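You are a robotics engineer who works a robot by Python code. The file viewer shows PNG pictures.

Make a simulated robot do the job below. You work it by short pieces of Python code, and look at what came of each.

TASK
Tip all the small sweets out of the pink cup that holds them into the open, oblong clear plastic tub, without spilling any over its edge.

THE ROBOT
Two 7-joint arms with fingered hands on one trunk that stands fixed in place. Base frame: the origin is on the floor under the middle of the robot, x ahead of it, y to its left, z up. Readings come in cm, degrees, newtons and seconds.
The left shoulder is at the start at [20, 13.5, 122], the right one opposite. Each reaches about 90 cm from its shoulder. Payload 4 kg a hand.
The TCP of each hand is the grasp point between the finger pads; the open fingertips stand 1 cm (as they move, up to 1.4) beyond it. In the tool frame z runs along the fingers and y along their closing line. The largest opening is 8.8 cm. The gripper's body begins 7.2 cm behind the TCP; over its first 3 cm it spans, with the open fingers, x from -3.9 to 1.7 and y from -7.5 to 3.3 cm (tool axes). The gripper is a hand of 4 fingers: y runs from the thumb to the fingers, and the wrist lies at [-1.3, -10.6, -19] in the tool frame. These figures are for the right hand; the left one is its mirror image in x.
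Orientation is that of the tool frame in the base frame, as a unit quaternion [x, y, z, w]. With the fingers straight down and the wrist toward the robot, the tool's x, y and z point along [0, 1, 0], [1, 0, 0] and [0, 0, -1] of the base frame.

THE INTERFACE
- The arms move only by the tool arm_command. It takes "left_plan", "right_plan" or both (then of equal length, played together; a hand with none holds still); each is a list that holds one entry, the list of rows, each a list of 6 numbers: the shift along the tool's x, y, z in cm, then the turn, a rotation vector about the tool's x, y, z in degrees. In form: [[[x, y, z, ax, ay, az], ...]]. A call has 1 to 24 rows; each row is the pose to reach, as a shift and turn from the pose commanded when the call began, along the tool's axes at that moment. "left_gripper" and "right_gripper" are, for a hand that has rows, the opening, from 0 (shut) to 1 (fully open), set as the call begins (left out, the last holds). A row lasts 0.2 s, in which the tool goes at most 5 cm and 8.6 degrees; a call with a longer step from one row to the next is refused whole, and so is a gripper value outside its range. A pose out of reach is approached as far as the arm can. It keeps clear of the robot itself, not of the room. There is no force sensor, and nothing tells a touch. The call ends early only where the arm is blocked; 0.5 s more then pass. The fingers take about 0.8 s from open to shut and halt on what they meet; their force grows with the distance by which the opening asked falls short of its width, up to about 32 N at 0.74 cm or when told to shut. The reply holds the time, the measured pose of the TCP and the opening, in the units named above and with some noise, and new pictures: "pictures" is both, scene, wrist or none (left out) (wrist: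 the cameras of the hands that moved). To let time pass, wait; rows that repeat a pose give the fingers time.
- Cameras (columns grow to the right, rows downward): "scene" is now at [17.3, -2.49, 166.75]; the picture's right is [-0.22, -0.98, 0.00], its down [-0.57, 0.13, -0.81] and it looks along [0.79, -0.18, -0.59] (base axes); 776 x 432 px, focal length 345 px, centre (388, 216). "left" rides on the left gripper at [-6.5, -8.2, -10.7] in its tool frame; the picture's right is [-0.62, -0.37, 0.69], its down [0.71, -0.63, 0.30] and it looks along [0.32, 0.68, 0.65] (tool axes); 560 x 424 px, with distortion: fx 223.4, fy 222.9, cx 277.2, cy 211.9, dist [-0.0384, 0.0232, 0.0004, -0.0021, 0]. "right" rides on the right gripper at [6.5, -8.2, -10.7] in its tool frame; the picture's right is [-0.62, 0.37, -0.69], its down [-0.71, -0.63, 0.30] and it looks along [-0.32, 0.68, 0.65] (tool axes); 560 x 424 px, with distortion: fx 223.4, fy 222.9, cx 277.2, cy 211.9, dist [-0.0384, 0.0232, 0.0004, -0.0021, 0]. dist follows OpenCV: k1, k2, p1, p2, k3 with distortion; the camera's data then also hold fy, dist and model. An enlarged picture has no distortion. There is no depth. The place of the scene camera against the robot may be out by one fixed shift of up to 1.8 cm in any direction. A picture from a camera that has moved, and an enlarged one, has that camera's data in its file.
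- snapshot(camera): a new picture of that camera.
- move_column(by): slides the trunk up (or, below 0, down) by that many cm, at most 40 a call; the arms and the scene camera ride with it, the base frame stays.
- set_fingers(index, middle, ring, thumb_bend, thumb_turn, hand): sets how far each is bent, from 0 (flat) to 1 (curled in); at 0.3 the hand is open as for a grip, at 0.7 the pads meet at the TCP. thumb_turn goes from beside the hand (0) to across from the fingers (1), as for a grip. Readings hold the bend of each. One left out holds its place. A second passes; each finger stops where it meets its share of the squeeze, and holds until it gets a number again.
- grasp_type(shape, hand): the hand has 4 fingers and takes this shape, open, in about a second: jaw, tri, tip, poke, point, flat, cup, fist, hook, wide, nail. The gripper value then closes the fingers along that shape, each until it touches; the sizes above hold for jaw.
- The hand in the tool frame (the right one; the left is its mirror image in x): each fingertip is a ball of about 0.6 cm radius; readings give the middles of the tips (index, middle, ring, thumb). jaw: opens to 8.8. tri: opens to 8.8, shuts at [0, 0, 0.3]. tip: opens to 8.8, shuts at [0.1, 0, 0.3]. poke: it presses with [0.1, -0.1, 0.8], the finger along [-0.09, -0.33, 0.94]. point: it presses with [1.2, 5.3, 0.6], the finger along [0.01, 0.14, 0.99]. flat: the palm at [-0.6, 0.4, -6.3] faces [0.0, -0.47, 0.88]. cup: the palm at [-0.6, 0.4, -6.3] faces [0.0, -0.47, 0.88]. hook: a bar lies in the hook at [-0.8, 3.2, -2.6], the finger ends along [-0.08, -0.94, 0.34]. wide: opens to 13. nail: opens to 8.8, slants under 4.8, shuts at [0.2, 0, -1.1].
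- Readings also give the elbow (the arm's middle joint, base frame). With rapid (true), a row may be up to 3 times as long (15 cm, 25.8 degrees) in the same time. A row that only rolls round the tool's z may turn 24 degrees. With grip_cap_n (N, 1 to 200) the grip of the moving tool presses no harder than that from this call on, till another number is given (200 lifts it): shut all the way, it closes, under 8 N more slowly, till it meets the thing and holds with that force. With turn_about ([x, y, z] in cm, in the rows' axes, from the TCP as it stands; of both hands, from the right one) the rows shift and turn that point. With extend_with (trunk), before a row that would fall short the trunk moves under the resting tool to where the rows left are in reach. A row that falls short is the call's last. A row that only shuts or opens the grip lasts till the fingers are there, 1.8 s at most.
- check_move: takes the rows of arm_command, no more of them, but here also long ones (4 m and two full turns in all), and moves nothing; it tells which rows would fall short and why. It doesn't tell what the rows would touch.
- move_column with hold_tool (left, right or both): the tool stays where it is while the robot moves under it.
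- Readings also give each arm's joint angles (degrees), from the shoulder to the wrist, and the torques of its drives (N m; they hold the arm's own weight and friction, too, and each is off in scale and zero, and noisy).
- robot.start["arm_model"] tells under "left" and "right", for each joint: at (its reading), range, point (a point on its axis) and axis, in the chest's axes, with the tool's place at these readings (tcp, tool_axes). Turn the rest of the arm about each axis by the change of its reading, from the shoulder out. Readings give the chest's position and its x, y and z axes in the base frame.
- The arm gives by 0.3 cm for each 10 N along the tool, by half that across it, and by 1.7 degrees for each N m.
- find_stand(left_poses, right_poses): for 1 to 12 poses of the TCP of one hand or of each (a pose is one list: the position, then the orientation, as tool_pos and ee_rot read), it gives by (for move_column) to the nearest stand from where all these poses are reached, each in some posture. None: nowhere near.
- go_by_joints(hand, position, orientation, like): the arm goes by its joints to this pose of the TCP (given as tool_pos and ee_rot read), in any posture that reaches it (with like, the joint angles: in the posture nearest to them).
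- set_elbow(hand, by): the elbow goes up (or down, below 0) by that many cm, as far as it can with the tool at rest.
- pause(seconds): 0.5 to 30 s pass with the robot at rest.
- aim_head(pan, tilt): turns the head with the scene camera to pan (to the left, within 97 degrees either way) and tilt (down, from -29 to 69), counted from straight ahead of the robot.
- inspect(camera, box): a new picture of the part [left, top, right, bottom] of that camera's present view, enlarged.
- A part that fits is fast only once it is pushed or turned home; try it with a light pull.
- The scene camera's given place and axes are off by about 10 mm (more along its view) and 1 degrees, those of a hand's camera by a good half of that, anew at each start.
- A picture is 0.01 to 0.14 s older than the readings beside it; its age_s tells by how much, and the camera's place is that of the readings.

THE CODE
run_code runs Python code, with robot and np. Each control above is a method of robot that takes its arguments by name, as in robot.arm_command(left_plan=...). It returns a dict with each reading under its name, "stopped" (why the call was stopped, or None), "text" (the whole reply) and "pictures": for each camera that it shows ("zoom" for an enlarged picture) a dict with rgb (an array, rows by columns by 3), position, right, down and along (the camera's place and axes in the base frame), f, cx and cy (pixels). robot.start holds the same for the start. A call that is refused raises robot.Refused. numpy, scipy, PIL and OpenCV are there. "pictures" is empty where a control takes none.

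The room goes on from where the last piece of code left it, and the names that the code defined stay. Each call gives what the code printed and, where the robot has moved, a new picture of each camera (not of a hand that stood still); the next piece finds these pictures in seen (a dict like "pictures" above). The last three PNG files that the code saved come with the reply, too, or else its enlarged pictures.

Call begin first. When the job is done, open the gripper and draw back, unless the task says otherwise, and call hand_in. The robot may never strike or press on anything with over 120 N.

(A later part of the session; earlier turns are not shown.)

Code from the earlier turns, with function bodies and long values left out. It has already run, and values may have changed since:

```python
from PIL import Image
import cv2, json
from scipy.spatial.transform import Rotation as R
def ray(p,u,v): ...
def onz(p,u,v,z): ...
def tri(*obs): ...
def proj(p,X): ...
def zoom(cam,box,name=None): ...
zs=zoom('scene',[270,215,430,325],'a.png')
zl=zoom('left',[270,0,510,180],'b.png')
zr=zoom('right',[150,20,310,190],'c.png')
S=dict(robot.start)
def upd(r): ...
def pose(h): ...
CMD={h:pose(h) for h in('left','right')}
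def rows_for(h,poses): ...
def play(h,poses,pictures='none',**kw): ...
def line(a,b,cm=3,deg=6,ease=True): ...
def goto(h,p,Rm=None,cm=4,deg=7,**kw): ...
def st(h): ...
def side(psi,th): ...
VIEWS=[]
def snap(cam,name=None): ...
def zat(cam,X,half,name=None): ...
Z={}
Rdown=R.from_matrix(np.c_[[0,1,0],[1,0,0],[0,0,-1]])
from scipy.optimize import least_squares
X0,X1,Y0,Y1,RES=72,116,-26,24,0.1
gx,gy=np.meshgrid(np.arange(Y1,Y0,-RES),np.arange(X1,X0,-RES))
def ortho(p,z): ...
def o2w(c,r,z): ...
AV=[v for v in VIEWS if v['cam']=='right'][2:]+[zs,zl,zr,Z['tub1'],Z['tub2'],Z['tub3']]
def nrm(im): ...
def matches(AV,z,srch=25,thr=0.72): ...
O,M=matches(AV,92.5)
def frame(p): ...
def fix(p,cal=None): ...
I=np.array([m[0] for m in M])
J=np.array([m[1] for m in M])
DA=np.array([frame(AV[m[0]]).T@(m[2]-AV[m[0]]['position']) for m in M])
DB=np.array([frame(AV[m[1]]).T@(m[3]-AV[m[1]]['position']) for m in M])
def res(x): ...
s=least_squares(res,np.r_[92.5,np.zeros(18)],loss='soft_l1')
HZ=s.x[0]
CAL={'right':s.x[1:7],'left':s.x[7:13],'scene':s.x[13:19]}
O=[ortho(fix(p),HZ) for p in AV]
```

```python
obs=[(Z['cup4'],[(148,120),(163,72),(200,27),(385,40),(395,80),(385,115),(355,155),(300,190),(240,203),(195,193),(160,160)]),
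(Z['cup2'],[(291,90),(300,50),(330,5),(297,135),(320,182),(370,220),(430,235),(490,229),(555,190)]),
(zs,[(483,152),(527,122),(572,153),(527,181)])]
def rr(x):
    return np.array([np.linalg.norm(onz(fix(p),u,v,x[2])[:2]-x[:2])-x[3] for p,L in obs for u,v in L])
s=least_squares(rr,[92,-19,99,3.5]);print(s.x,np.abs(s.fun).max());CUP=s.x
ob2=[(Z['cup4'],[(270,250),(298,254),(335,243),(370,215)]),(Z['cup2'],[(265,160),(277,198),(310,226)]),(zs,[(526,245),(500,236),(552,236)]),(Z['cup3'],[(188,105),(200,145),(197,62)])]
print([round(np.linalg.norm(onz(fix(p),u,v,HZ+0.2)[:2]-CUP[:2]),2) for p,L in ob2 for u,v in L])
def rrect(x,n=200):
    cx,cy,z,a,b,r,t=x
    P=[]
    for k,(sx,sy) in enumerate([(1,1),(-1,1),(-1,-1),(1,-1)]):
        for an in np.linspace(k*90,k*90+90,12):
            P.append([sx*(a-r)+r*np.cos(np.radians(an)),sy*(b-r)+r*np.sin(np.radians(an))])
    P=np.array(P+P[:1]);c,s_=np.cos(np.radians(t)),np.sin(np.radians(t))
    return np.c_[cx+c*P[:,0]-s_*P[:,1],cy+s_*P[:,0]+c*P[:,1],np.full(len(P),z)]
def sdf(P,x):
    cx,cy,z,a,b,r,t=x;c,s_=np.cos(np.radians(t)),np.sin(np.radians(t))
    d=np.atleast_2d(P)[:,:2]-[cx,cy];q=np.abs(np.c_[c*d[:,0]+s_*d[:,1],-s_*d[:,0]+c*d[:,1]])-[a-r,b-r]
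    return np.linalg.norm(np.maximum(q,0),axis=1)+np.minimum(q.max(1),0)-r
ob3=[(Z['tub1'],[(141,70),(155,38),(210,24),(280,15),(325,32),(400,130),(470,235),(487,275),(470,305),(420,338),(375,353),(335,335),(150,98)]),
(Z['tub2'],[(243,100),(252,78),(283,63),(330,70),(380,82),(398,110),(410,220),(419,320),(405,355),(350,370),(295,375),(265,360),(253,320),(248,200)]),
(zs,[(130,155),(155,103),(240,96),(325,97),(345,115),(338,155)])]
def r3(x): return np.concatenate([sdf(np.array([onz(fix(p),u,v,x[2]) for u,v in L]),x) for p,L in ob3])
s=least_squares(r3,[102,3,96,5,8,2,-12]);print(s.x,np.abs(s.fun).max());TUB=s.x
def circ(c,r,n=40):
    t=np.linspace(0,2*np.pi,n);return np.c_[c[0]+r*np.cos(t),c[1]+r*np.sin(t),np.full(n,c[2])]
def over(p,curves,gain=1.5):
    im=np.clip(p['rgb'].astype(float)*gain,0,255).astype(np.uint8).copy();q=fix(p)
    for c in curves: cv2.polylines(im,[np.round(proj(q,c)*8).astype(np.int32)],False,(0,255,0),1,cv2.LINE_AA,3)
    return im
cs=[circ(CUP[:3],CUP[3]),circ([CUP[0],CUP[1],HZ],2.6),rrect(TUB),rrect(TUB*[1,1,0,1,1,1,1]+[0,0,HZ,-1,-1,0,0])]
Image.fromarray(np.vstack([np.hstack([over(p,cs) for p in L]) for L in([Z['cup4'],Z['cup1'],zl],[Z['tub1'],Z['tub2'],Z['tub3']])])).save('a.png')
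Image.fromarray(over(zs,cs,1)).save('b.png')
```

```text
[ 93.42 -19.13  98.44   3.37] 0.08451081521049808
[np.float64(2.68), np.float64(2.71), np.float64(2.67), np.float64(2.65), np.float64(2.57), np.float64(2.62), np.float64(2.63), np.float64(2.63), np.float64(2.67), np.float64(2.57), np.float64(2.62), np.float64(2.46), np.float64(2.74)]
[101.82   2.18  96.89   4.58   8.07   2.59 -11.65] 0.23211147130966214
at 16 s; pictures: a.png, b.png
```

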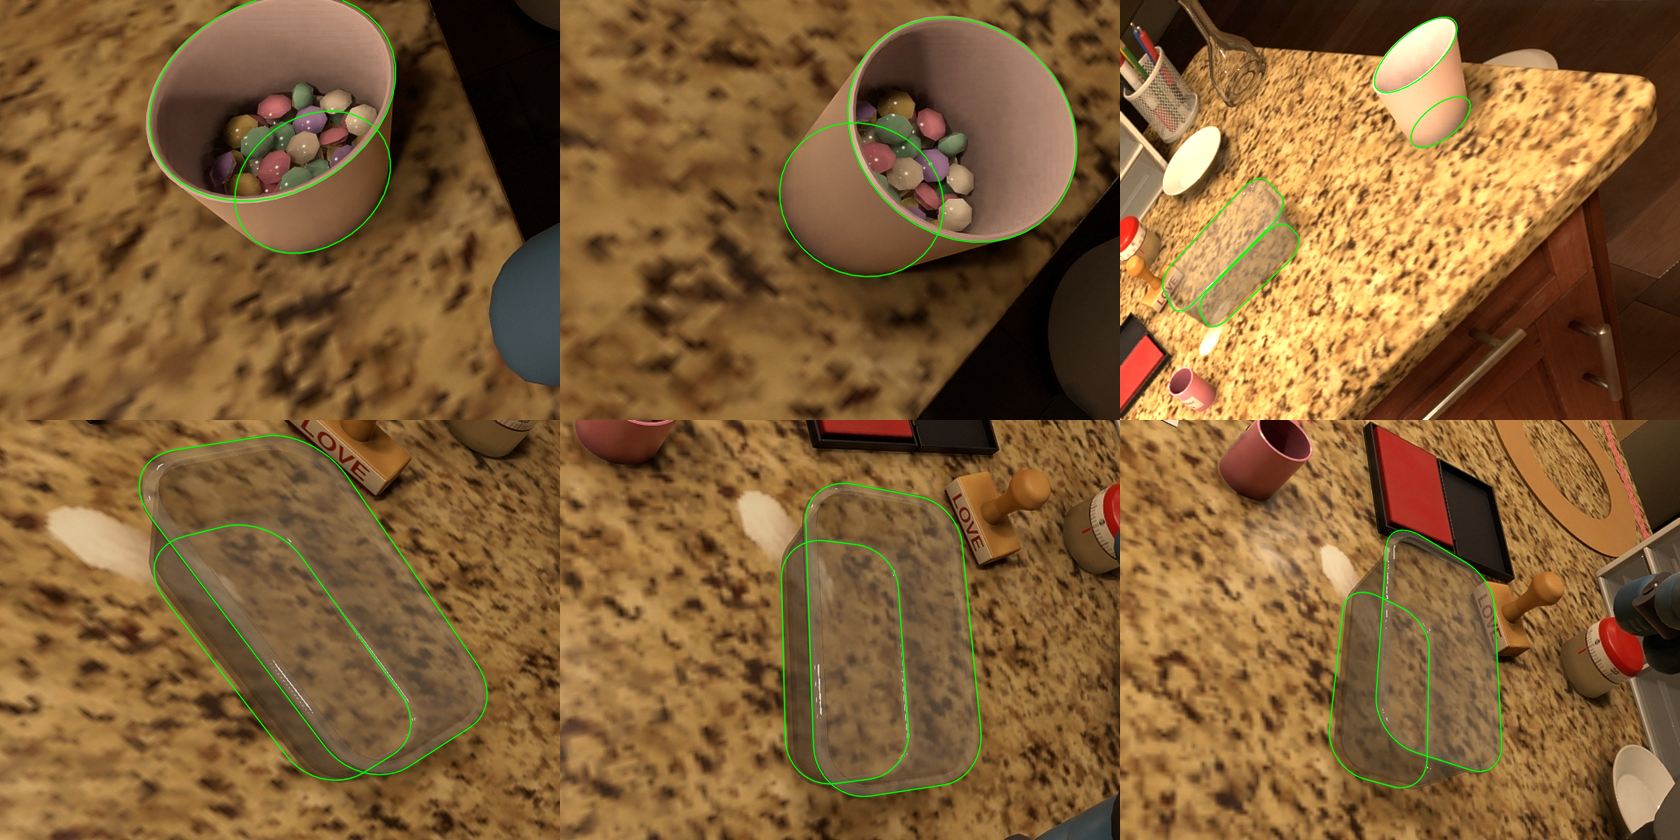

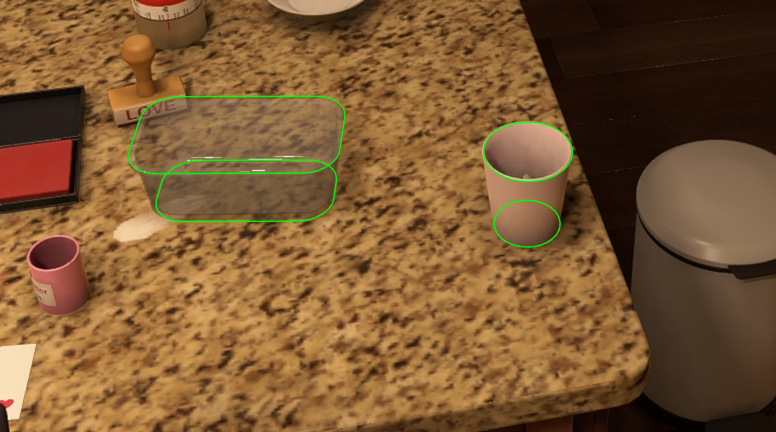

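```python
AM=robot.start['arm_model']
def fk(h,q,chest=None):
    m=AM[h];T=np.eye(4);pts=[]
    for a,p,ax,qq in zip(m['at'],m['point'],m['axis'],q):
        p=np.array(p);ax=np.array(ax)/np.linalg.norm(ax)
        pts.append(T[:3,:3]@p+T[:3,3])
        Rm=R.from_rotvec(ax*np.radians(qq-a)).as_matrix();A=np.eye(4);A[:3,:3]=Rm;A[:3,3]=p-Rm@p;T=T@A
    c=np.array(S['chest position'] if chest is None else chest)
    return T[:3,:3]@m['tcp']+T[:3,3]+c,R.from_matrix(T[:3,:3]@np.array(m['tool_axes']).T),np.array(pts)+c
print(fk('right',S['right_joint angles'])[0],pose('right')[0])
U=np.array([np.sin(np.radians(11.65)),np.cos(np.radians(11.65)),0]);AX=np.array([U[1],-U[0],0]);UP=np.array([0,0,1.])
def capsule(a,b,ra,rb,n=8):
    g=np.random.default_rng(0).normal(size=(150,3));g/=np.linalg.norm(g,axis=1)[:,None]
    return np.vstack([np.array(a)*(1-t)+np.array(b)*t+g*(ra*(1-t)+rb*t) for t in np.linspace(0,1,n)])
parts={'thumb':capsule([0,-3.8,0.2],[0,-5.3,-7],1.05,1.9),
'body':np.array([[x,y,z] for x in np.linspace(-3.9,2,5) for y in np.linspace(-7.5,3.3,9) for z in(-7.2,-9,-10.9)]),
'wrist':capsule([-1.3,-5,-11.5],[-1.3,-10.6,-19],4,4.5),
'cam':capsule([6.5,-8.2,-10.7],[6.5,-8.2,-12],2.3,2.3,2),
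'fing':np.vstack([capsule([x,3.8,0.2],[x,3.5,-7],.8,1.3) for x in(0.5,-.9,-2.3)])}
CH=CUP[2]-HZ
cupP=np.vstack([circ([0,0,-CH*t],3.37-0.72*t) for t in np.linspace(0,1,16)])  # about rim centre
def grasp(psi,th,hg,deep=0.3):
    Rg=side(psi,th);f=np.array([np.cos(np.radians(psi)),np.sin(np.radians(psi)),0])
    return np.array([CUP[0],CUP[1],HZ+hg])+f*deep,Rg
def pourpose(tilt,s,zl_,psi,th,hg,lat=0):
    pg,Rg=grasp(psi,th,hg);off=pg-CUP[:3]
    Rt=R.from_rotvec(-AX*np.radians(tilt))
    lip=np.array([TUB[0],TUB[1],zl_])+U*s+AX*lat
    c=lip-Rt.apply(U*CUP[3])
    return c+Rt.apply(off),Rt*Rg,c,Rt
rim=rrect(TUB-[0,0,0,.3,.3,.3,0]);rim=np.vstack([rim[:-1]*(1-t)+rim[1:]*t for t in np.linspace(0,1,30)])
from scipy.spatial import cKDTree
wall=cKDTree(np.vstack([rim-[0,0,d] for d in np.arange(0,6,.3)]))
def clear(p,Rm,c,Rt):
    o={k:min(wall.query(p+Rm.apply(P))[0].min()-0.3,(p+Rm.apply(P))[:,2].min()-HZ) for k,P in parts.items()}
    o['cup']=wall.query(c+Rt.apply(cupP))[0].min()-0.3
    return o
for psi,th in((35,20),(46,20),(46,12),(55,15)):
    print(psi,th)
    for tilt in(0,30,50,60,70,80,90,100,110,120,135,150):
        for zl_ in np.arange(106,94,-.25):
            P=pourpose(tilt,-3,zl_,psi,th,4.6);o=clear(*P)
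            if min(o.values())<0.7:break
        w=P[0]+P[1].apply([-1.3,-10.6,-19])
        print(' ',tilt,zl_,min(o,key=o.get),'tcp',P[0],'wrist',w,round(np.linalg.norm(w-[20.2,-13.5,122]),1),'cam',P[0]+P[1].apply([6.5,-8.2,-10.7]))
```

```text
[ 83.94 -26.06 114.39] [ 83.92 -26.15 114.07]
35 20
  0 105.25 cup tcp [100.77  -3.89 102.3 ] wrist [ 79.71  -5.7  107.58] 61.7 cam [ 89.66  -1.66 112.07]
  30 103.75 cup tcp [100.56  -4.92 102.77] wrist [ 80.19  -3.35 110.36] 61.9 cam [ 90.43   2.1  111.27]
  50 101.25 cup tcp [100.55  -5.   101.77] wrist [ 80.73  -0.74 109.78] 63.1 cam [ 90.94   4.58 108.1 ]
  60 100.0 cup tcp [100.58  -4.84 101.26] wrist [ 81.04   0.77 109.12] 63.8 cam [ 91.17   5.7  106.2 ]
  70 99.0 cup tcp [100.63  -4.57 100.95] wrist [ 81.37   2.36 108.42] 64.6 cam [ 91.38   6.69 104.36]
  80 98.25 thumb tcp [100.71  -4.18 100.84] wrist [ 81.7    3.98 107.7 ] 65.5 cam [ 91.55   7.52 102.6 ]
  90 97.75 thumb tcp [100.82  -3.69 100.9 ] wrist [ 82.03   5.57 106.93] 66.4 cam [ 91.68   8.17 100.97]
  100 97.25 thumb tcp [100.94  -3.11 100.86] wrist [ 82.34   7.1  105.89] 67.4 cam [91.78  8.61 99.23]
  110 96.75 thumb tcp [101.07  -2.46 100.72] wrist [ 82.64   8.51 104.58] 68.5 cam [91.82  8.84 97.44]
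  120 96.5 thumb tcp [101.21  -1.76 100.7 ] wrist [ 82.89   9.76 103.29] 69.4 cam [91.82  8.85 95.88]
  135 96.25 thumb tcp [101.44  -0.66 100.56] wrist [ 83.2   11.26 101.09] 70.8 cam [91.74  8.44 93.7 ]
  150 98.0 cam tcp [101.66   0.43 102.13] wrist [ 83.4   12.22 100.57] 71.5 cam [91.56  7.56 93.7 ]
46 20
  0 105.25 cup tcp [100.74  -3.84 102.3 ] wrist [ 80.4   -9.64 107.58] 62.0 cam [ 89.4   -3.78 112.07]
  30 103.75 cup tcp [100.52  -4.88 102.76] wrist [ 80.99  -6.81 112.22] 61.9 cam [ 90.23   0.26 112.33]
  50 101.25 cup tcp [100.51  -4.96 101.74] wrist [ 81.69  -3.38 112.63] 63.0 cam [ 90.84   3.21 109.73]
  60 100.0 cup tcp [100.54  -4.82 101.23] wrist [ 82.11  -1.35 112.34] 63.8 cam [ 91.13   4.62 108.04]
  70 99.0 cup tcp [100.59  -4.55 100.92] wrist [ 82.56   0.82 111.92] 64.8 cam [ 91.4    5.94 106.35]
  80 98.25 cup tcp [100.67  -4.16 100.81] wrist [ 83.02   3.05 111.36] 65.8 cam [ 91.65   7.12 104.7 ]
  90 97.5 thumb tcp [100.77  -3.68 100.62] wrist [ 83.48   5.28 110.4 ] 67.0 cam [ 91.86   8.13 102.84]
  100 97.0 thumb tcp [100.89  -3.1  100.58] wrist [ 83.92   7.44 109.3 ] 68.3 cam [ 92.02   8.94 101.08]
  110 96.5 thumb tcp [101.02  -2.46 100.44] wrist [ 84.34   9.46 107.83] 69.6 cam [92.14  9.52 99.19]
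  120 96.0 thumb tcp [101.17  -1.77 100.17] wrist [ 84.72  11.29 106.01] 70.9 cam [92.21  9.86 97.22]
  135 95.75 thumb tcp [101.39  -0.68 100.04] wrist [ 85.18  13.54 103.23] 72.8 cam [92.21  9.88 94.71]
  150 97.0 cam tcp [101.61   0.41 101.11] wrist [ 85.5   15.08 101.43] 74.2 cam [92.1   9.33 93.76]
46 12
  0 105.25 cup tcp [100.74  -3.84 102.3 ] wrist [ 80.01 -10.04 104.98] 62.3 cam [ 88.51  -4.7  110.89]
  30 103.75 cup tcp [100.52  -4.88 102.76] wrist [ 80.35  -8.42 110.2 ] 61.5 cam [ 89.25  -1.1  111.85]
  50 101.25 cup tcp [100.51  -4.96 101.74] wrist [ 80.94  -5.57 111.32] 62.2 cam [ 89.84   1.77 109.8 ]
  60 100.0 cup tcp [100.54  -4.82 101.23] wrist [ 81.32  -3.72 111.45] 62.8 cam [ 90.14   3.22 108.39]
  70 99.0 cup tcp [100.59  -4.55 100.92] wrist [ 81.74  -1.67 111.47] 63.5 cam [ 90.43   4.63 106.97]
  80 98.25 cup tcp [100.67  -4.16 100.81] wrist [ 82.19   0.52 111.37] 64.4 cam [ 90.7    5.93 105.56]
  90 97.5 thumb tcp [100.77  -3.68 100.62] wrist [ 82.66   2.79 110.87] 65.5 cam [ 90.94   7.11 103.93]
  100 97.0 thumb tcp [100.89  -3.1  100.58] wrist [ 83.13   5.07 110.22] 66.7 cam [ 91.15   8.12 102.35]
  110 96.5 thumb tcp [101.02  -2.46 100.44] wrist [ 83.59   7.29 109.16] 67.9 cam [ 91.32   8.93 100.61]
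  120 96.0 thumb tcp [101.17  -1.77 100.17] wrist [ 84.02   9.37 107.71] 69.3 cam [91.44  9.52 98.75]
  135 95.75 thumb tcp [101.39  -0.68 100.04] wrist [ 84.59  12.13 105.39] 71.3 cam [91.53  9.95 96.31]
  150 95.75 cup tcp [101.61   0.41  99.86] wrist [ 85.03  14.26 102.67] 73.1 cam [91.5   9.8  94.08]
55 15
  0 105.25 cup tcp [100.7   -3.81 102.3 ] wrist [ 81.3  -13.04 105.97] 63.2 cam [ 89.02  -6.2  111.35]
  30 103.75 cup tcp [100.49  -4.85 102.75] wrist [ 81.8  -10.59 112.4 ] 62.4 cam [ 89.85  -2.19 112.93]
  50 101.25 cup tcp [100.47  -4.94 101.73] wrist [ 82.57  -6.89 114.01] 63.2 cam [ 90.53   1.1  111.14]
  60 100.0 cup tcp [100.5   -4.8  101.21] wrist [ 83.04  -4.58 114.26] 63.9 cam [ 90.87   2.79 109.8 ]
  70 99.0 cup tcp [100.55  -4.53 100.9 ] wrist [ 83.57  -2.04 114.33] 64.9 cam [ 91.21   4.44 108.41]
  80 98.25 cup tcp [100.63  -4.15 100.79] wrist [ 84.12   0.64 114.18] 65.9 cam [ 91.53   5.99 106.98]
  90 97.25 cup tcp [100.73  -3.67 100.34] wrist [ 84.68   3.38 113.3 ] 67.2 cam [ 91.83   7.4  105.04]
  100 96.75 thumb tcp [100.85  -3.1  100.31] wrist [ 85.24   6.1  112.43] 68.6 cam [ 92.08   8.64 103.36]
  110 96.25 thumb tcp [100.98  -2.46 100.16] wrist [ 85.78   8.71 111.09] 70.1 cam [ 92.29   9.65 101.48]
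  120 95.75 thumb tcp [101.12  -1.77  99.9 ] wrist [ 86.29  11.14 109.29] 71.7 cam [92.45 10.42 99.44]
  135 95.5 thumb tcp [101.35  -0.68  99.77] wrist [ 86.93  14.29 106.34] 74.0 cam [92.58 11.05 96.69]
  150 95.75 cup tcp [101.57   0.4   99.85] wrist [ 87.42  16.64 103.16] 76.0 cam [92.57 11.02 94.36]
at 16 s; pictures: none, as the robot has not moved
```

```python
r=upd(robot.move_column(by=-11,hold_tool='right'));print(r['text'])
CMD['left']=pose('left');CMD['right']=(pose('right')[0],CMD['right'][1])
def pourpose(tilt,s,zl_,beta,prel,th,hg,lat=0):
    pg,Rg=grasp(beta+prel,th,hg);off=pg-CUP[:3]
    b=np.radians(beta);ax=np.array([np.cos(b),np.sin(b),0]);u=np.array([-np.sin(b),np.cos(b),0])
    Rt=R.from_rotvec(-ax*np.radians(tilt))
    lip=np.array([TUB[0],TUB[1],zl_])+U*s+AX*lat
    c=lip-Rt.apply(u*CUP[3])
    return c+Rt.apply(off),Rt*Rg,c,Rt
for beta,prel,th in((-4,48,14),(-3,55,14)):
    print(beta,prel,th)
    for tilt in(0,30,50,60,70,80,90,100,110,120,135,150):
        for zl_ in np.arange(106,94,-.25):
            P=pourpose(tilt,-3,zl_,beta,prel,th,4.7);o=clear(*P)
            if min(o.values())<0.7:break
        w=P[0]+P[1].apply([-1.3,-10.6,-19])
        print(' ',tilt,zl_,min(o,key=o.get),'tcp',P[0],'wrist',w,round(np.linalg.norm(w-[20.2,-13.5,111]),1),'cam',P[0]+P[1].apply([6.5,-8.2,-10.7]))
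pg,Rg=grasp(38,14,4.7)
print({k:round((pg+Rg.apply(P))[:,2].min()-HZ,1) for k,P in parts.items()})
path=[(pg+[-8,-6,10],Rg),(pg,Rg),(pg+[0,0,9],Rg)]+[pourpose(t,-3,z,-3,52,14,4.7)[:2] for t,z in((0,106),(30,104),(60,100.3),(90,98),(110,97),(125,97),(140,97.5))]
r=robot.check_move(right_plan=[rows_for('right',path)]);print(r['text'])
```

```text
time: 18.5
left_tool_pos: [53.46, 14.92, 112.15]
left_ee_rot: [0.707, 0.707, -0.001, 0.0]
left_gripper_width: 8.73
left_shape: jaw
left_bend: [0.3, 0.3, 0.3, 0.3, 0.97]
left_fingertips: [[-0.48, 4.85, 0.23], [0.95, 5.08, 0.28], [2.21, 5.04, -0.04], [0.04, -5.04, 0.08]]
left_joint angles: [-3.0, -14.1, -8.1, 139.9, 4.6, 17.3, -9.5]
left_joint torques: [-0.23, -2.76, -0.4, -5.55, 0.06, -0.58, -0.03]
left_elbow: [14.86, 14.38, 146.67]
right_tool_pos: [83.95, -26.18, 114.27]
right_ee_rot: [0.904, 0.302, 0.287, -0.095]
right_gripper_width: 8.79
right_shape: jaw
right_bend: [0.3, 0.3, 0.3, 0.3, 0.97]
right_fingertips: [[0.44, 4.96, 0.15], [-0.9, 4.95, 0.27], [-2.3, 4.98, 0.0], [0.03, -4.92, 0.18]]
right_joint angles: [58.5, 50.4, 76.9, 92.8, 86.2, -46.0, -67.4]
right_joint torques: [0.12, -15.19, 5.69, -3.97, -0.5, 0.4, 0.06]
right_elbow: [38.1, -35.51, 133.5]
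trunk travel left (down, up): [-56.5, 20.5]
chest position: [20.23, -0.07, 111.0]
chest axes: [[1.0, 0.0, -0.0013], [0.0, 1.0, 0.0002], [0.0013, -0.0002, 1.0]]
head pan, tilt: [-12.5, 36.0]
-4 48 14
  0 105.25 cup tcp [101.19  -3.91 102.4 ] wrist [ 80.34  -9.31 105.74] 60.5 cam [ 89.16  -4.13 111.3 ]
  30 103.75 cup tcp [101.12  -4.91 102.86] wrist [ 80.45  -7.73 109.17] 60.6 cam [ 89.41  -0.55 111.09]
  50 101.25 cup tcp [101.12  -4.97 101.83] wrist [ 80.61  -5.38 109.22] 61.0 cam [ 89.58   1.99 108.36]
  60 100.0 cup tcp [101.13  -4.8  101.3 ] wrist [ 80.72  -3.91 108.89] 61.3 cam [ 89.67   3.19 106.67]
  70 99.0 cup tcp [101.15  -4.52 100.98] wrist [ 80.83  -2.3  108.55] 61.7 cam [ 89.75   4.3  105.02]
  80 98.25 thumb tcp [101.18  -4.12 100.85] wrist [ 80.95  -0.6  108.17] 62.2 cam [ 89.81   5.28 103.44]
  90 97.5 thumb tcp [101.21  -3.61 100.65] wrist [ 81.07   1.14 107.49] 62.7 cam [ 89.87   6.1  101.71]
  100 97.0 thumb tcp [101.25  -3.03 100.59] wrist [ 81.19   2.86 106.75] 63.3 cam [ 89.92   6.73 100.09]
  110 96.5 thumb tcp [101.3   -2.37 100.43] wrist [ 81.31   4.52 105.72] 63.9 cam [89.95  7.17 98.38]
  120 96.25 thumb tcp [101.35  -1.66 100.4 ] wrist [ 81.41   6.05 104.65] 64.6 cam [89.96  7.39 96.87]
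  135 96.25 thumb tcp [101.42  -0.56 100.49] wrist [ 81.55   8.04 102.97] 65.5 cam [89.96  7.3  94.95]
  150 97.0 cam tcp [101.5    0.52 101.04] wrist [ 81.66   9.52 101.57] 66.3 cam [89.92  6.71 93.86]
-3 55 14
  0 105.25 cup tcp [101.22  -3.89 102.4 ] wrist [ 81.32 -12.14 105.74] 61.4 cam [ 89.33  -5.78 111.3 ]
  30 103.75 cup tcp [101.17  -4.89 102.85] wrist [ 81.42 -10.23 110.37] 61.3 cam [ 89.53  -2.01 111.81]
  50 101.25 cup tcp [101.16  -4.95 101.81] wrist [ 81.57  -7.34 111.07] 61.7 cam [ 89.68   0.86 109.46]
  60 100.0 cup tcp [101.17  -4.79 101.28] wrist [ 81.67  -5.52 110.99] 62.0 cam [ 89.75   2.26 107.91]
  70 99.0 cup tcp [101.19  -4.51 100.96] wrist [ 81.77  -3.53 110.82] 62.4 cam [ 89.82   3.6  106.37]
  80 98.25 cup tcp [101.21  -4.11 100.83] wrist [ 81.88  -1.42 110.55] 62.9 cam [ 89.89   4.82 104.85]
  90 97.5 thumb tcp [101.23  -3.61 100.62] wrist [ 82.     0.74 109.9 ] 63.4 cam [ 89.94   5.89 103.14]
  100 96.75 thumb tcp [101.26  -3.03 100.32] wrist [ 82.11   2.88 108.88] 64.1 cam [ 89.99   6.77 101.25]
  110 96.25 thumb tcp [101.3   -2.37 100.16] wrist [ 82.22   4.94 107.74] 64.8 cam [90.03  7.45 99.48]
  120 96.0 thumb tcp [101.33  -1.67 100.13] wrist [ 82.32   6.86 106.5 ] 65.5 cam [90.05  7.89 97.86]
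  135 95.75 thumb tcp [101.39  -0.57  99.97] wrist [ 82.45   9.35 104.17] 66.7 cam [90.06  8.1  95.46]
  150 96.25 cam tcp [101.45   0.51 100.28] wrist [ 82.55  11.22 102.03] 67.7 cam [90.04  7.74 93.83]
{'thumb': np.float64(3.6), 'body': np.float64(2.7), 'wrist': np.float64(2.2), 'cam': np.float64(11.3), 'fing': np.float64(1.6)}
every row is in reach
right fingertips at the last pose, as now bent (base frame): [[105.6, 2.0, 102.9], [105.5, 1.3, 104.2], [105.1, 0.9, 105.5], [97.4, -2.4, 99.5]]
at 18 s; pictures: scene, left
```

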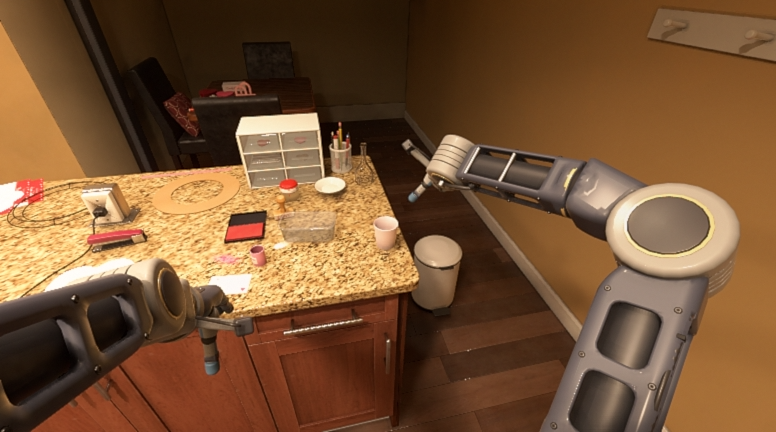

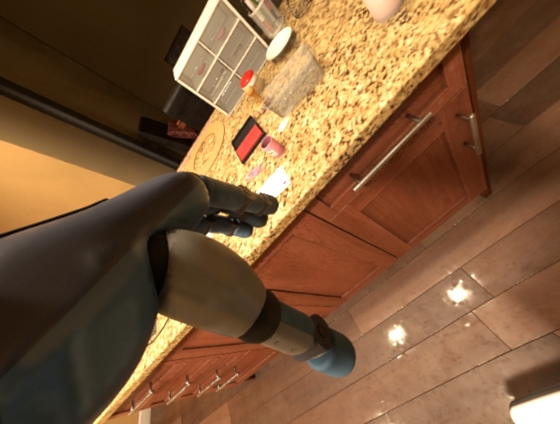

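```python
RL=R.from_euler('z',-42,degrees=True)*R.from_euler('y',-22,degrees=True)*Rdown
print(robot.check_move(left_plan=[rows_for('left',[(np.array([60,25,116.]),CMD['left'][1]),(np.array([81,27,112.]),RL)])])['text'])
goto('left',[60,25,116]);goto('left',[81,27,112],RL)
PAR=dict(beta=-3,prel=52,th=14,hg=4.7)
def pp(t,z,s=-3,lat=0): return pourpose(t,s,z,lat=lat,**PAR)[:2]
goto('right',*pp(0,113))
for t,z in((30,112),(60,108),(90,106),(115,105),(135,105)):
    goto('right',*pp(t,z))
snap('left');Z['dl']=zat('left',[95,2,102],120,'a.png')
snap('scene');Z['ds']=zat('scene',[92,2,102],110,'b.png')
```

```text
every row is in reach
left fingertips at the last pose, as now bent (base frame): [[84.0, 23.5, 113.6], [85.1, 24.5, 113.5], [85.9, 25.6, 113.8], [77.5, 30.1, 110.0]]
left [ 59.98  24.96 115.99] err [-0.02 -0.04 -0.01] [0. 0. 0.] w 8.73 q [-10.9, -3.1, -33.1, 121.4, 25.0, 28.8, -41.4] elbow [21.48, 15.35, 147.24] chest [20.25, -0.06, 111.0]
left [ 80.82  26.96 111.86] err [-0.18 -0.04 -0.14] [ 0.2  -0.07  0.1 ] w 8.73 q [13.3, 40.0, -23.5, 79.2, 81.0, 69.7, -108.9] elbow [44.73, 20.95, 136.4] chest [20.28, -0.05, 110.96]
right [101.18  -3.83 109.99] err [-0.05  0.07 -0.16] [-0.2  -0.1  -0.19] w 8.79 q [28.9, 83.5, 84.2, 67.1, 27.0, -27.8, -24.1] elbow [53.28, -27.68, 114.56] chest [20.25, -0.01, 110.72]
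right [101.13  -4.9  111.04] err [-0.05  0.   -0.06] [-0.2  -0.02 -0.07] w 8.79 q [23.9, 69.4, 66.8, 64.9, 43.7, -30.1, -46.6] elbow [52.44, -24.32, 122.13] chest [20.16, -0.08, 110.89]
right [101.1   -4.7  109.12] err [-0.08  0.1  -0.17] [-0.12 -0.04  0.13] w 8.79 q [15.2, 64.3, 53.5, 62.4, 49.5, -36.6, -67.4] elbow [52.78, -19.53, 124.48] chest [20.28, -0.02, 110.75]
right [101.33  -3.51 108.89] err [ 0.09  0.1  -0.24] [-0.06 -0.02  0.14] w 8.79 q [5.2, 63.8, 43.8, 57.0, 51.3, -45.1, -90.0] elbow [53.71, -13.9, 124.09] chest [20.28, -0.02, 110.71]
right [101.17  -2.03 108.86] err [-0.16 -0.01 -0.18] [-0.15 -0.3  -0.23] w 8.79 q [-3.7, 66.2, 35.1, 51.1, 50.2, -51.1, -107.3] elbow [54.32, -9.2, 122.6] chest [20.28, -0.01, 110.71]
right [101.46  -0.45 108.84] err [ 0.06  0.12 -0.39] [-0.02  0.18 -0.06] w 8.79 q [-9.9, 69.8, 28.7, 44.7, 49.0, -53.6, -122.4] elbow [54.19, -5.84, 120.24] chest [20.28, -0.0, 110.71]
at 34 s; pictures: scene, right, left, a.png, b.png
```

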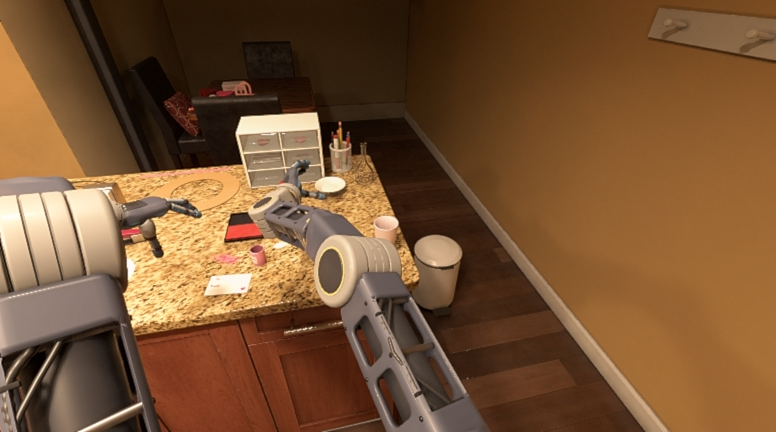

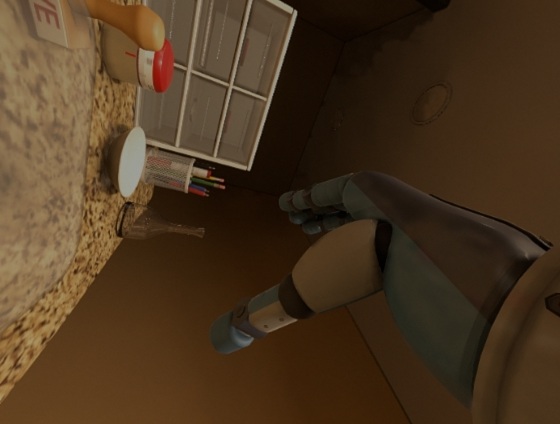

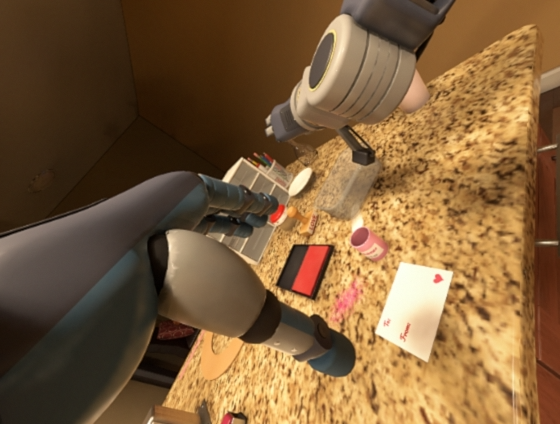

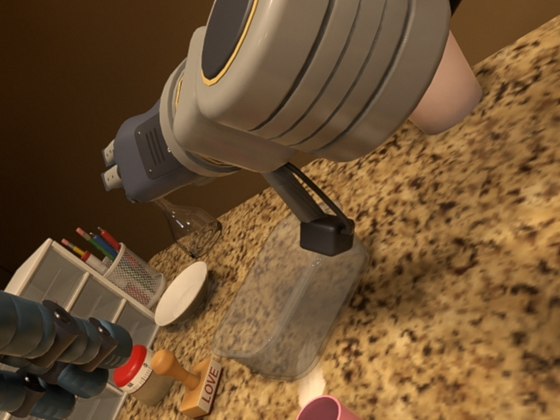

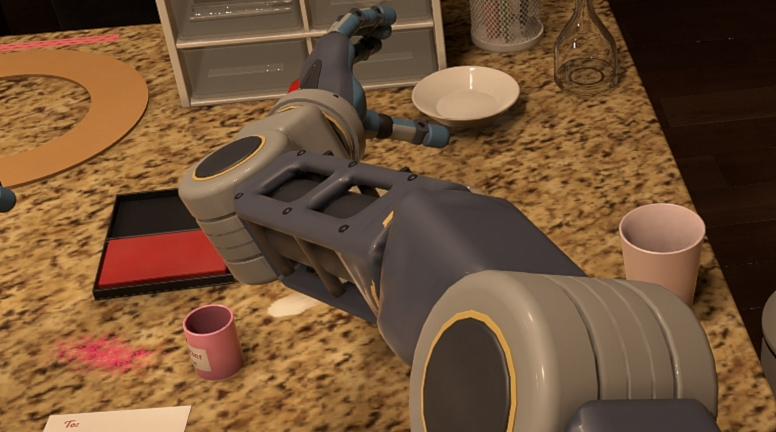

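```python
for t,z in((90,106),(45,110),(0,113)):
    goto('right',*pp(t,z))
PSI=40
pg,Rg=grasp(PSI,14,4.7)
zt=Rg.apply([0,0,1]);fh=np.array([zt[0],zt[1],0]);fh/=np.linalg.norm(fh)
goto('right',pg-fh*8+[0,0,14],Rg)
goto('right',pg-fh*7+[0,0,2.5],Rg,cm=3)
v=snap('right')
cs=[circ(CUP[:3],CUP[3]),circ([CUP[0],CUP[1],HZ],2.65)]
Image.fromarray(cv2.resize(over(v,cs),None,fx=1.6,fy=1.6)).save('a.png')
snap('scene');z=zat('scene',[86,-22,96],70);Image.fromarray(over(z,cs,1)).save('b.png')
snap('left');z=zat('left',[86,-22,96],80);Image.fromarray(over(z,cs,1)).save('c.png')
```

```text
right [101.22  -3.46 108.89] err [-0.02  0.15 -0.24] [-0.26 -0.04 -0.27] w 8.79 q [4.4, 63.8, 42.7, 56.7, 52.0, -45.2, -89.8] elbow [53.71, -13.51, 124.57] chest [20.15, 0.01, 110.97]
right [101.06  -4.96 110.12] err [-0.11  0.03 -0.08] [-0.13 -0.17 -0.22] w 8.79 q [19.9, 66.0, 59.4, 64.1, 46.7, -33.1, -56.1] elbow [53.02, -21.96, 123.74] chest [20.15, -0.01, 110.97]
right [101.27  -3.82 110.08] err [ 0.04  0.08 -0.07] [ 0.07  0.13 -0.05] w 8.79 q [28.7, 82.6, 82.4, 66.9, 26.9, -26.9, -22.1] elbow [53.18, -27.29, 115.25] chest [20.15, -0.01, 111.0]
right [ 87.61 -23.98 109.4 ] err [ 0.09  0.1  -0.19] [-0.02  0.08  0.07] w 8.79 q [64.8, 84.0, 87.3, 102.5, 19.0, -35.6, -17.5] elbow [38.66, -44.39, 114.54] chest [20.3, 0.06, 110.98]
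right [ 88.3  -23.23  97.94] err [ 0.01  0.2  -0.15] [-0.02  0.08  0.07] w 8.79 q [63.1, 99.4, 83.6, 99.1, 2.3, -35.0, -16.2] elbow [39.38, -43.49, 104.73] chest [20.09, -0.06, 110.8]
at 46 s; pictures: scene, right, a.png, b.png, c.png
```

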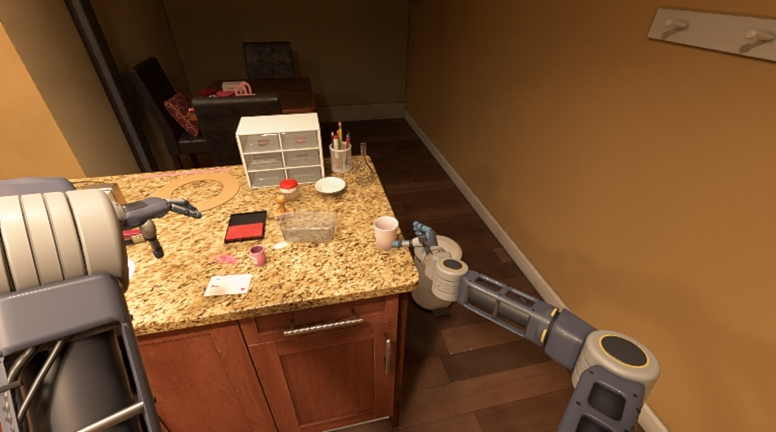

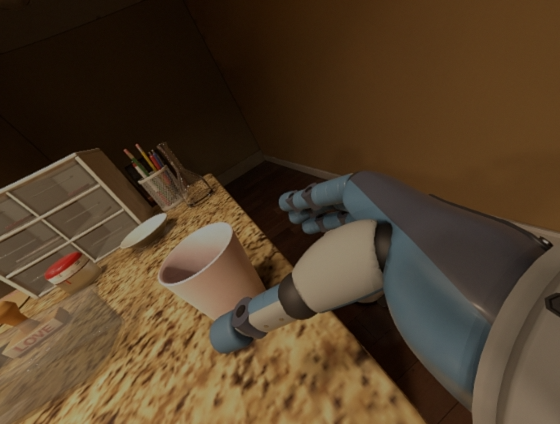

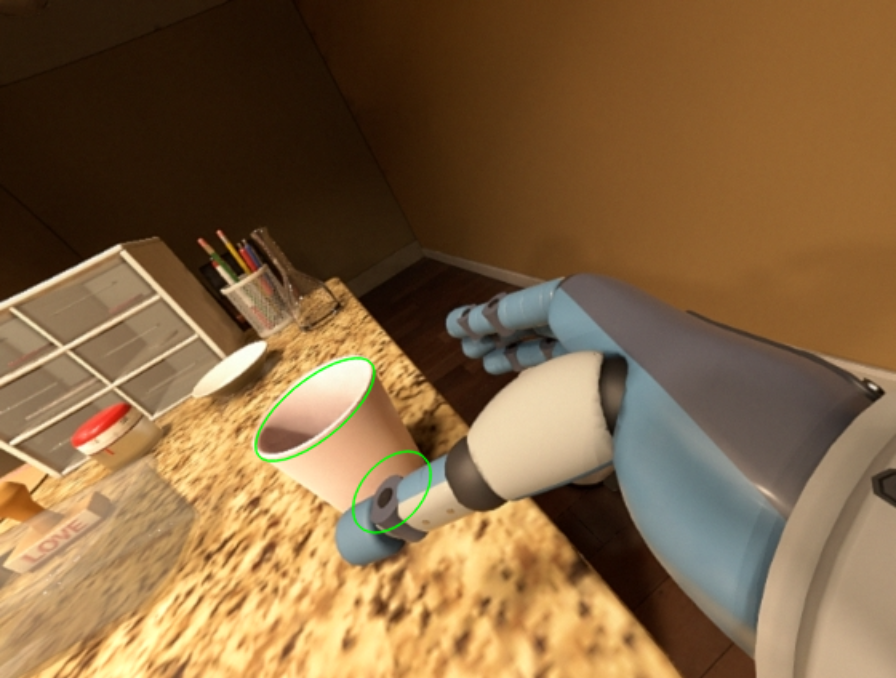

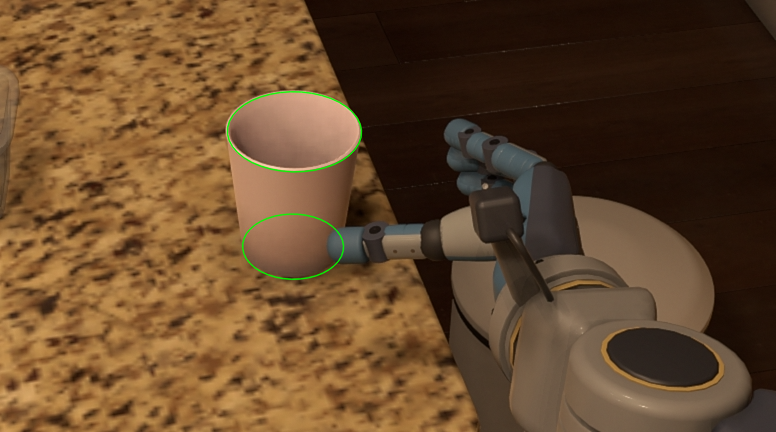

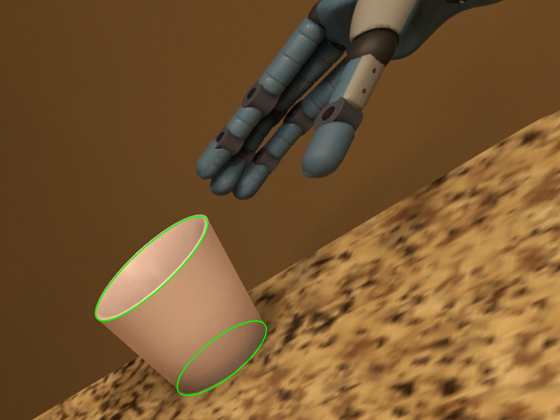

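```python
zL=z;vR=v;zS=zat('scene',[86,-22,96],70)
p,Rm=pose('right')
def T(X): return Rm.inv().apply(X[0]-p),X[1]
a,b,c=fix(zS),fix(vR),fix(zL)
print('th tip',T(tri((a,343,245),(b,231,335),(c,322,158))))
print('th IP',T(tri((a,375,244),(b,249,320),(c,339,117))))
print('th MCP',T(tri((a,432,238),(b,295,295),(c,373,47))))
print('th base',T(tri((a,497,232),(b,385,247))))
print('ix tip',T(tri((a,457,131),(b,287,202),(c,208,166))))
print('ix dip',T(tri((a,469,135),(b,295,200),(c,229,142))))
print('ix pip',T(tri((a,494,149),(b,312,196),(c,257,98))))
print('ix mcp',T(tri((a,540,175),(b,358,188),(c,318,22))))
```

```text
th tip (array([-0.2 , -4.94, -0.29]), [0.09, 0.08, 0.03])
th IP (array([ 0.13, -4.49, -1.9 ]), [0.11, 0.13, 0.05])
th MCP (array([ 0.52, -3.68, -4.66]), [0.07, 0.16, 0.15])
th base (array([ 2.27, -4.03, -8.85]), [0.28, 0.28])
ix tip (array([ 0.48,  5.13, -0.09]), [0.06, 0.05, 0.1])
ix dip (array([ 0.62,  4.54, -1.27]), [0.21, 0.06, 0.26])
ix pip (array([ 0.81,  3.72, -3.25]), [0.07, 0.01, 0.06])
ix mcp (array([ 0.72,  2.56, -6.58]), [0.03, 0.02, 0.01])
at 46 s; pictures: 064_zoom.png
```

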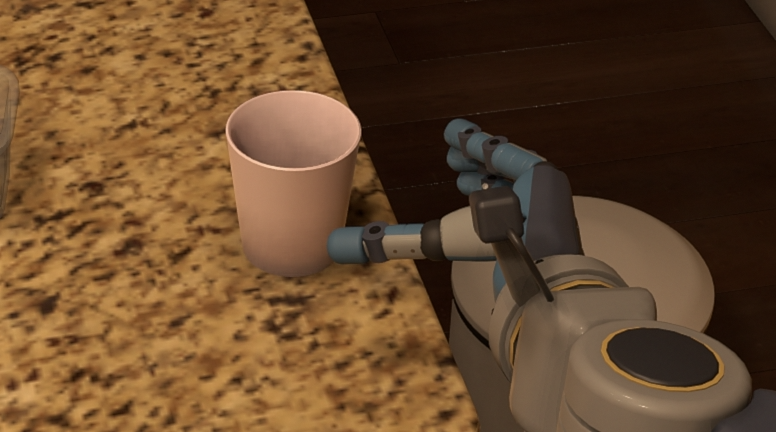

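```python
goto('right',pg-fh*4.5+[0,0,0.8],Rg,cm=1.5)
goto('right',pg+[0,-0.1,0.15],Rg,cm=1.2)
def look3(X,hs=60,hl=70,cs=()):
    v=snap('right');Image.fromarray(cv2.resize(over(v,cs),None,fx=1.6,fy=1.6,interpolation=cv2.INTER_CUBIC)).save('a.png')
    snap('scene');z1=zat('scene',X,hs);Image.fromarray(over(z1,cs,1.2)).save('b.png')
    snap('left');z2=zat('left',X,hl);Image.fromarray(over(z2,cs,1.2)).save('c.png')
    return v,z1,z2
L=look3([91,-20,96],cs=cs)
p,Rm=pose('right');print('cup axis in tool',Rm.inv().apply(np.array([CUP[0],CUP[1],p[2]])-p))
```

```text
right [ 90.21 -21.78  96.3 ] err [ 0.01  0.05 -0.09] [-0.02  0.08  0.07] w 8.79 q [59.1, 102.3, 84.6, 94.8, 0.6, -34.9, -17.2] elbow [41.33, -41.54, 102.89] chest [20.09, -0.06, 110.79]
right [ 93.53 -19.    95.52] err [-0.12  0.03 -0.22] [-0.02  0.08  0.07] w 8.79 q [51.8, 102.8, 85.5, 87.0, -0.3, -34.3, -15.9] elbow [44.71, -39.12, 102.75] chest [20.1, -0.05, 110.78]
cup axis in tool [-0.04  0.03 -0.16]
at 48 s; pictures: scene, right, a.png, b.png, c.png
```

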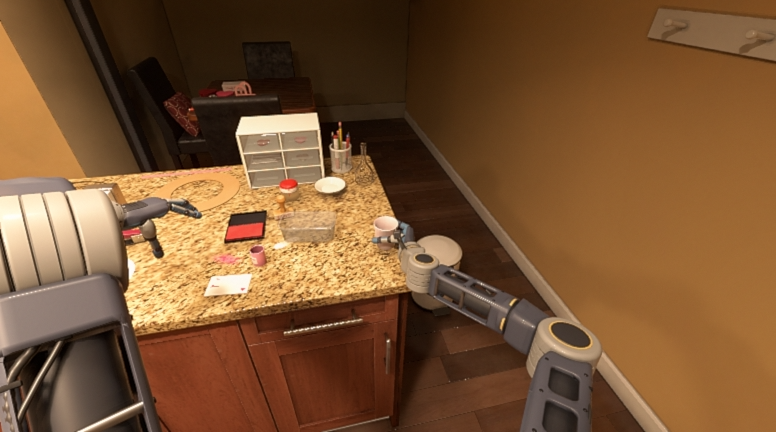

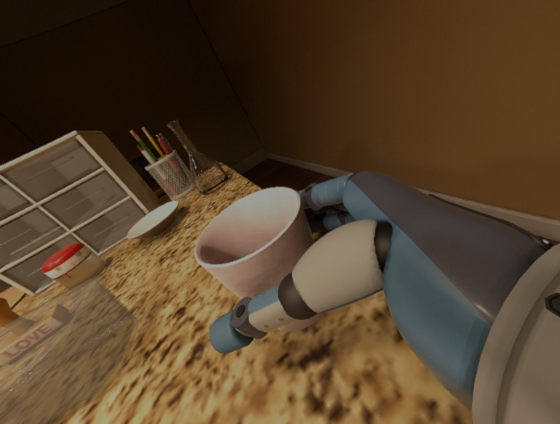

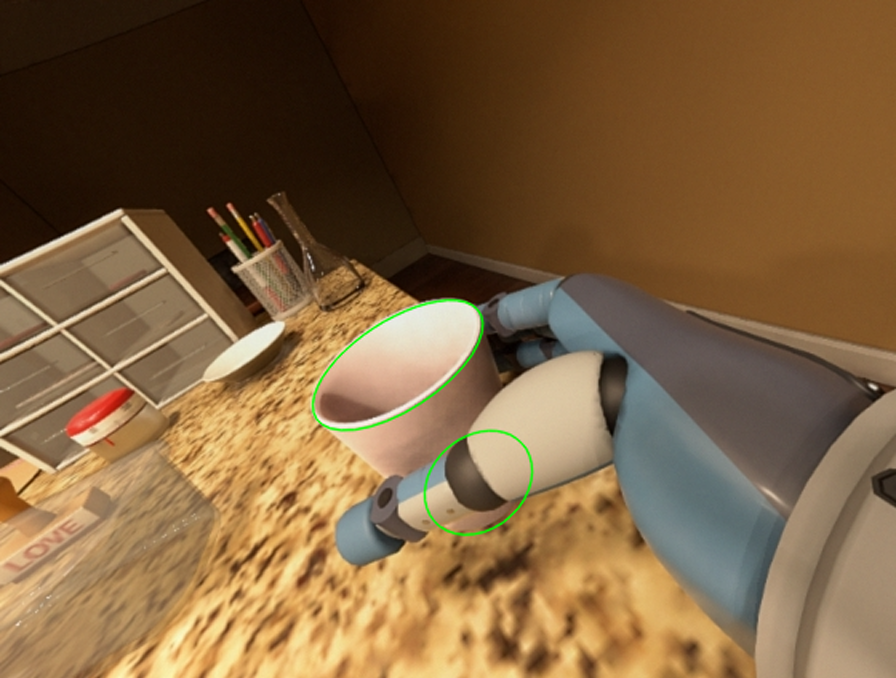

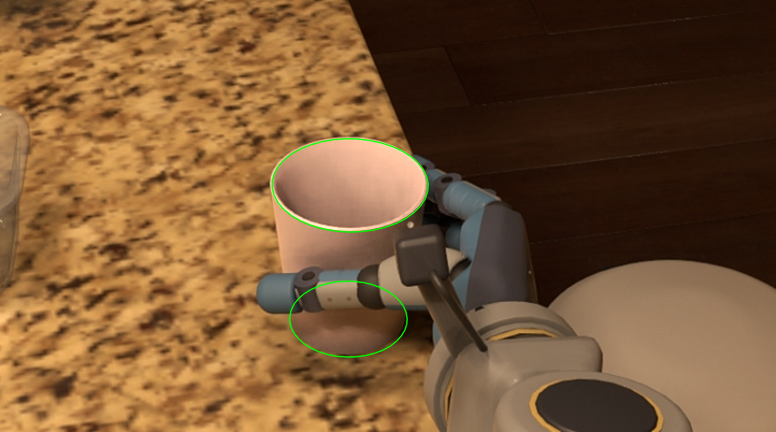

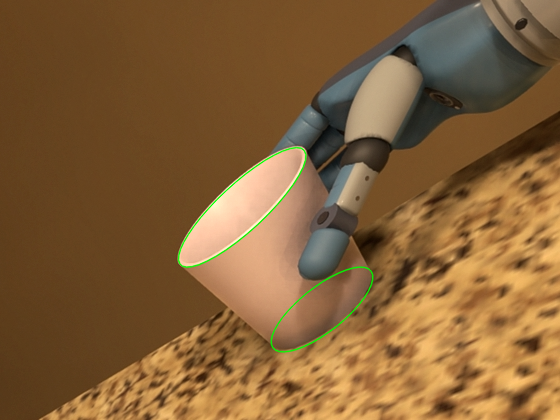

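```python
GP=CMD['right']
r=play('right',[GP]*3,right_gripper=0.8);st('right')
r=play('right',[GP]*8,right_gripper=0.0,grip_cap_n=5);st('right');print(S['right_fingertips'],S['right_bend'])
r=play('right',[GP]*5,right_gripper=0.0,grip_cap_n=14);st('right');print(r['text'])
L=look3([91,-20,96],cs=cs)
```

```text
right [ 93.52 -19.    95.53] err [-0.13  0.03 -0.21] [-0.02  0.08  0.07] w 6.96 q [51.8, 102.8, 85.5, 87.1, -0.2, -34.4, -15.9] elbow [44.71, -39.12, 102.75] chest [20.1, -0.05, 110.78]
right [ 93.52 -19.    95.53] err [-0.13  0.03 -0.21] [-0.02  0.08  0.07] w 5.53 q [51.8, 102.8, 85.5, 87.1, -0.2, -34.4, -16.0] elbow [44.71, -39.12, 102.75] chest [20.1, -0.05, 110.78]
[[0.54, 3.26, 0.27], [-1.01, 3.35, 0.36], [-2.3, 2.97, 0.0], [0.05, -3.56, 0.2]] [0.46, 0.46, 0.48, 0.44, 0.99]
right [ 93.53 -19.    95.52] err [-0.12  0.03 -0.22] [-0.02  0.08  0.07] w 5.35 q [51.8, 102.8, 85.5, 87.0, -0.3, -34.3, -15.9] elbow [44.71, -39.12, 102.75] chest [20.1, -0.05, 110.78]
time: 53.0
left_tool_pos: [80.8, 26.94, 111.86]
left_ee_rot: [0.897, 0.4, 0.078, 0.172]
left_gripper_width: 8.73
left_shape: jaw
left_bend: [0.3, 0.3, 0.3, 0.3, 0.97]
left_fingertips: [[-0.48, 4.85, 0.23], [0.95, 5.08, 0.28], [2.21, 5.04, -0.04], [0.04, -5.04, 0.08]]
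left_joint angles: [13.1, 39.9, -23.7, 79.4, 81.2, 69.7, -109.1]
left_joint torques: [0.01, -17.55, -1.87, -5.54, 0.57, 0.2, 0.02]
left_elbow: [44.78, 20.95, 136.39]
right_tool_pos: [93.53, -19.0, 95.52]
right_ee_rot: [0.741, 0.27, 0.578, -0.211]
right_gripper_width: 5.35
right_shape: jaw
right_bend: [0.47, 0.46, 0.49, 0.45, 0.99]
right_fingertips: [[0.42, 3.14, 0.29], [-0.96, 3.15, 0.31], [-2.3, 2.97, 0.0], [0.0, -3.56, 0.21]]
right_joint angles: [51.8, 102.8, 85.5, 87.0, -0.3, -34.3, -15.9]
right_joint torques: [0.19, -18.57, 8.13, 1.25, -0.51, 0.14, 0.04]
right_elbow: [44.71, -39.12, 102.75]
right joints allow a turn about the tool's z of: [130.0, -30.0]
trunk travel left (down, up): [-56.5, 20.5]
chest position: [20.1, -0.05, 110.78]
chest axes: [[1.0, 0.0, -0.0018], [0.0, 1.0, 0.0001], [0.0018, -0.0001, 1.0]]
head pan, tilt: [-12.5, 36.0]
at 53 s; pictures: scene, right, a.png, b.png, c.png
```

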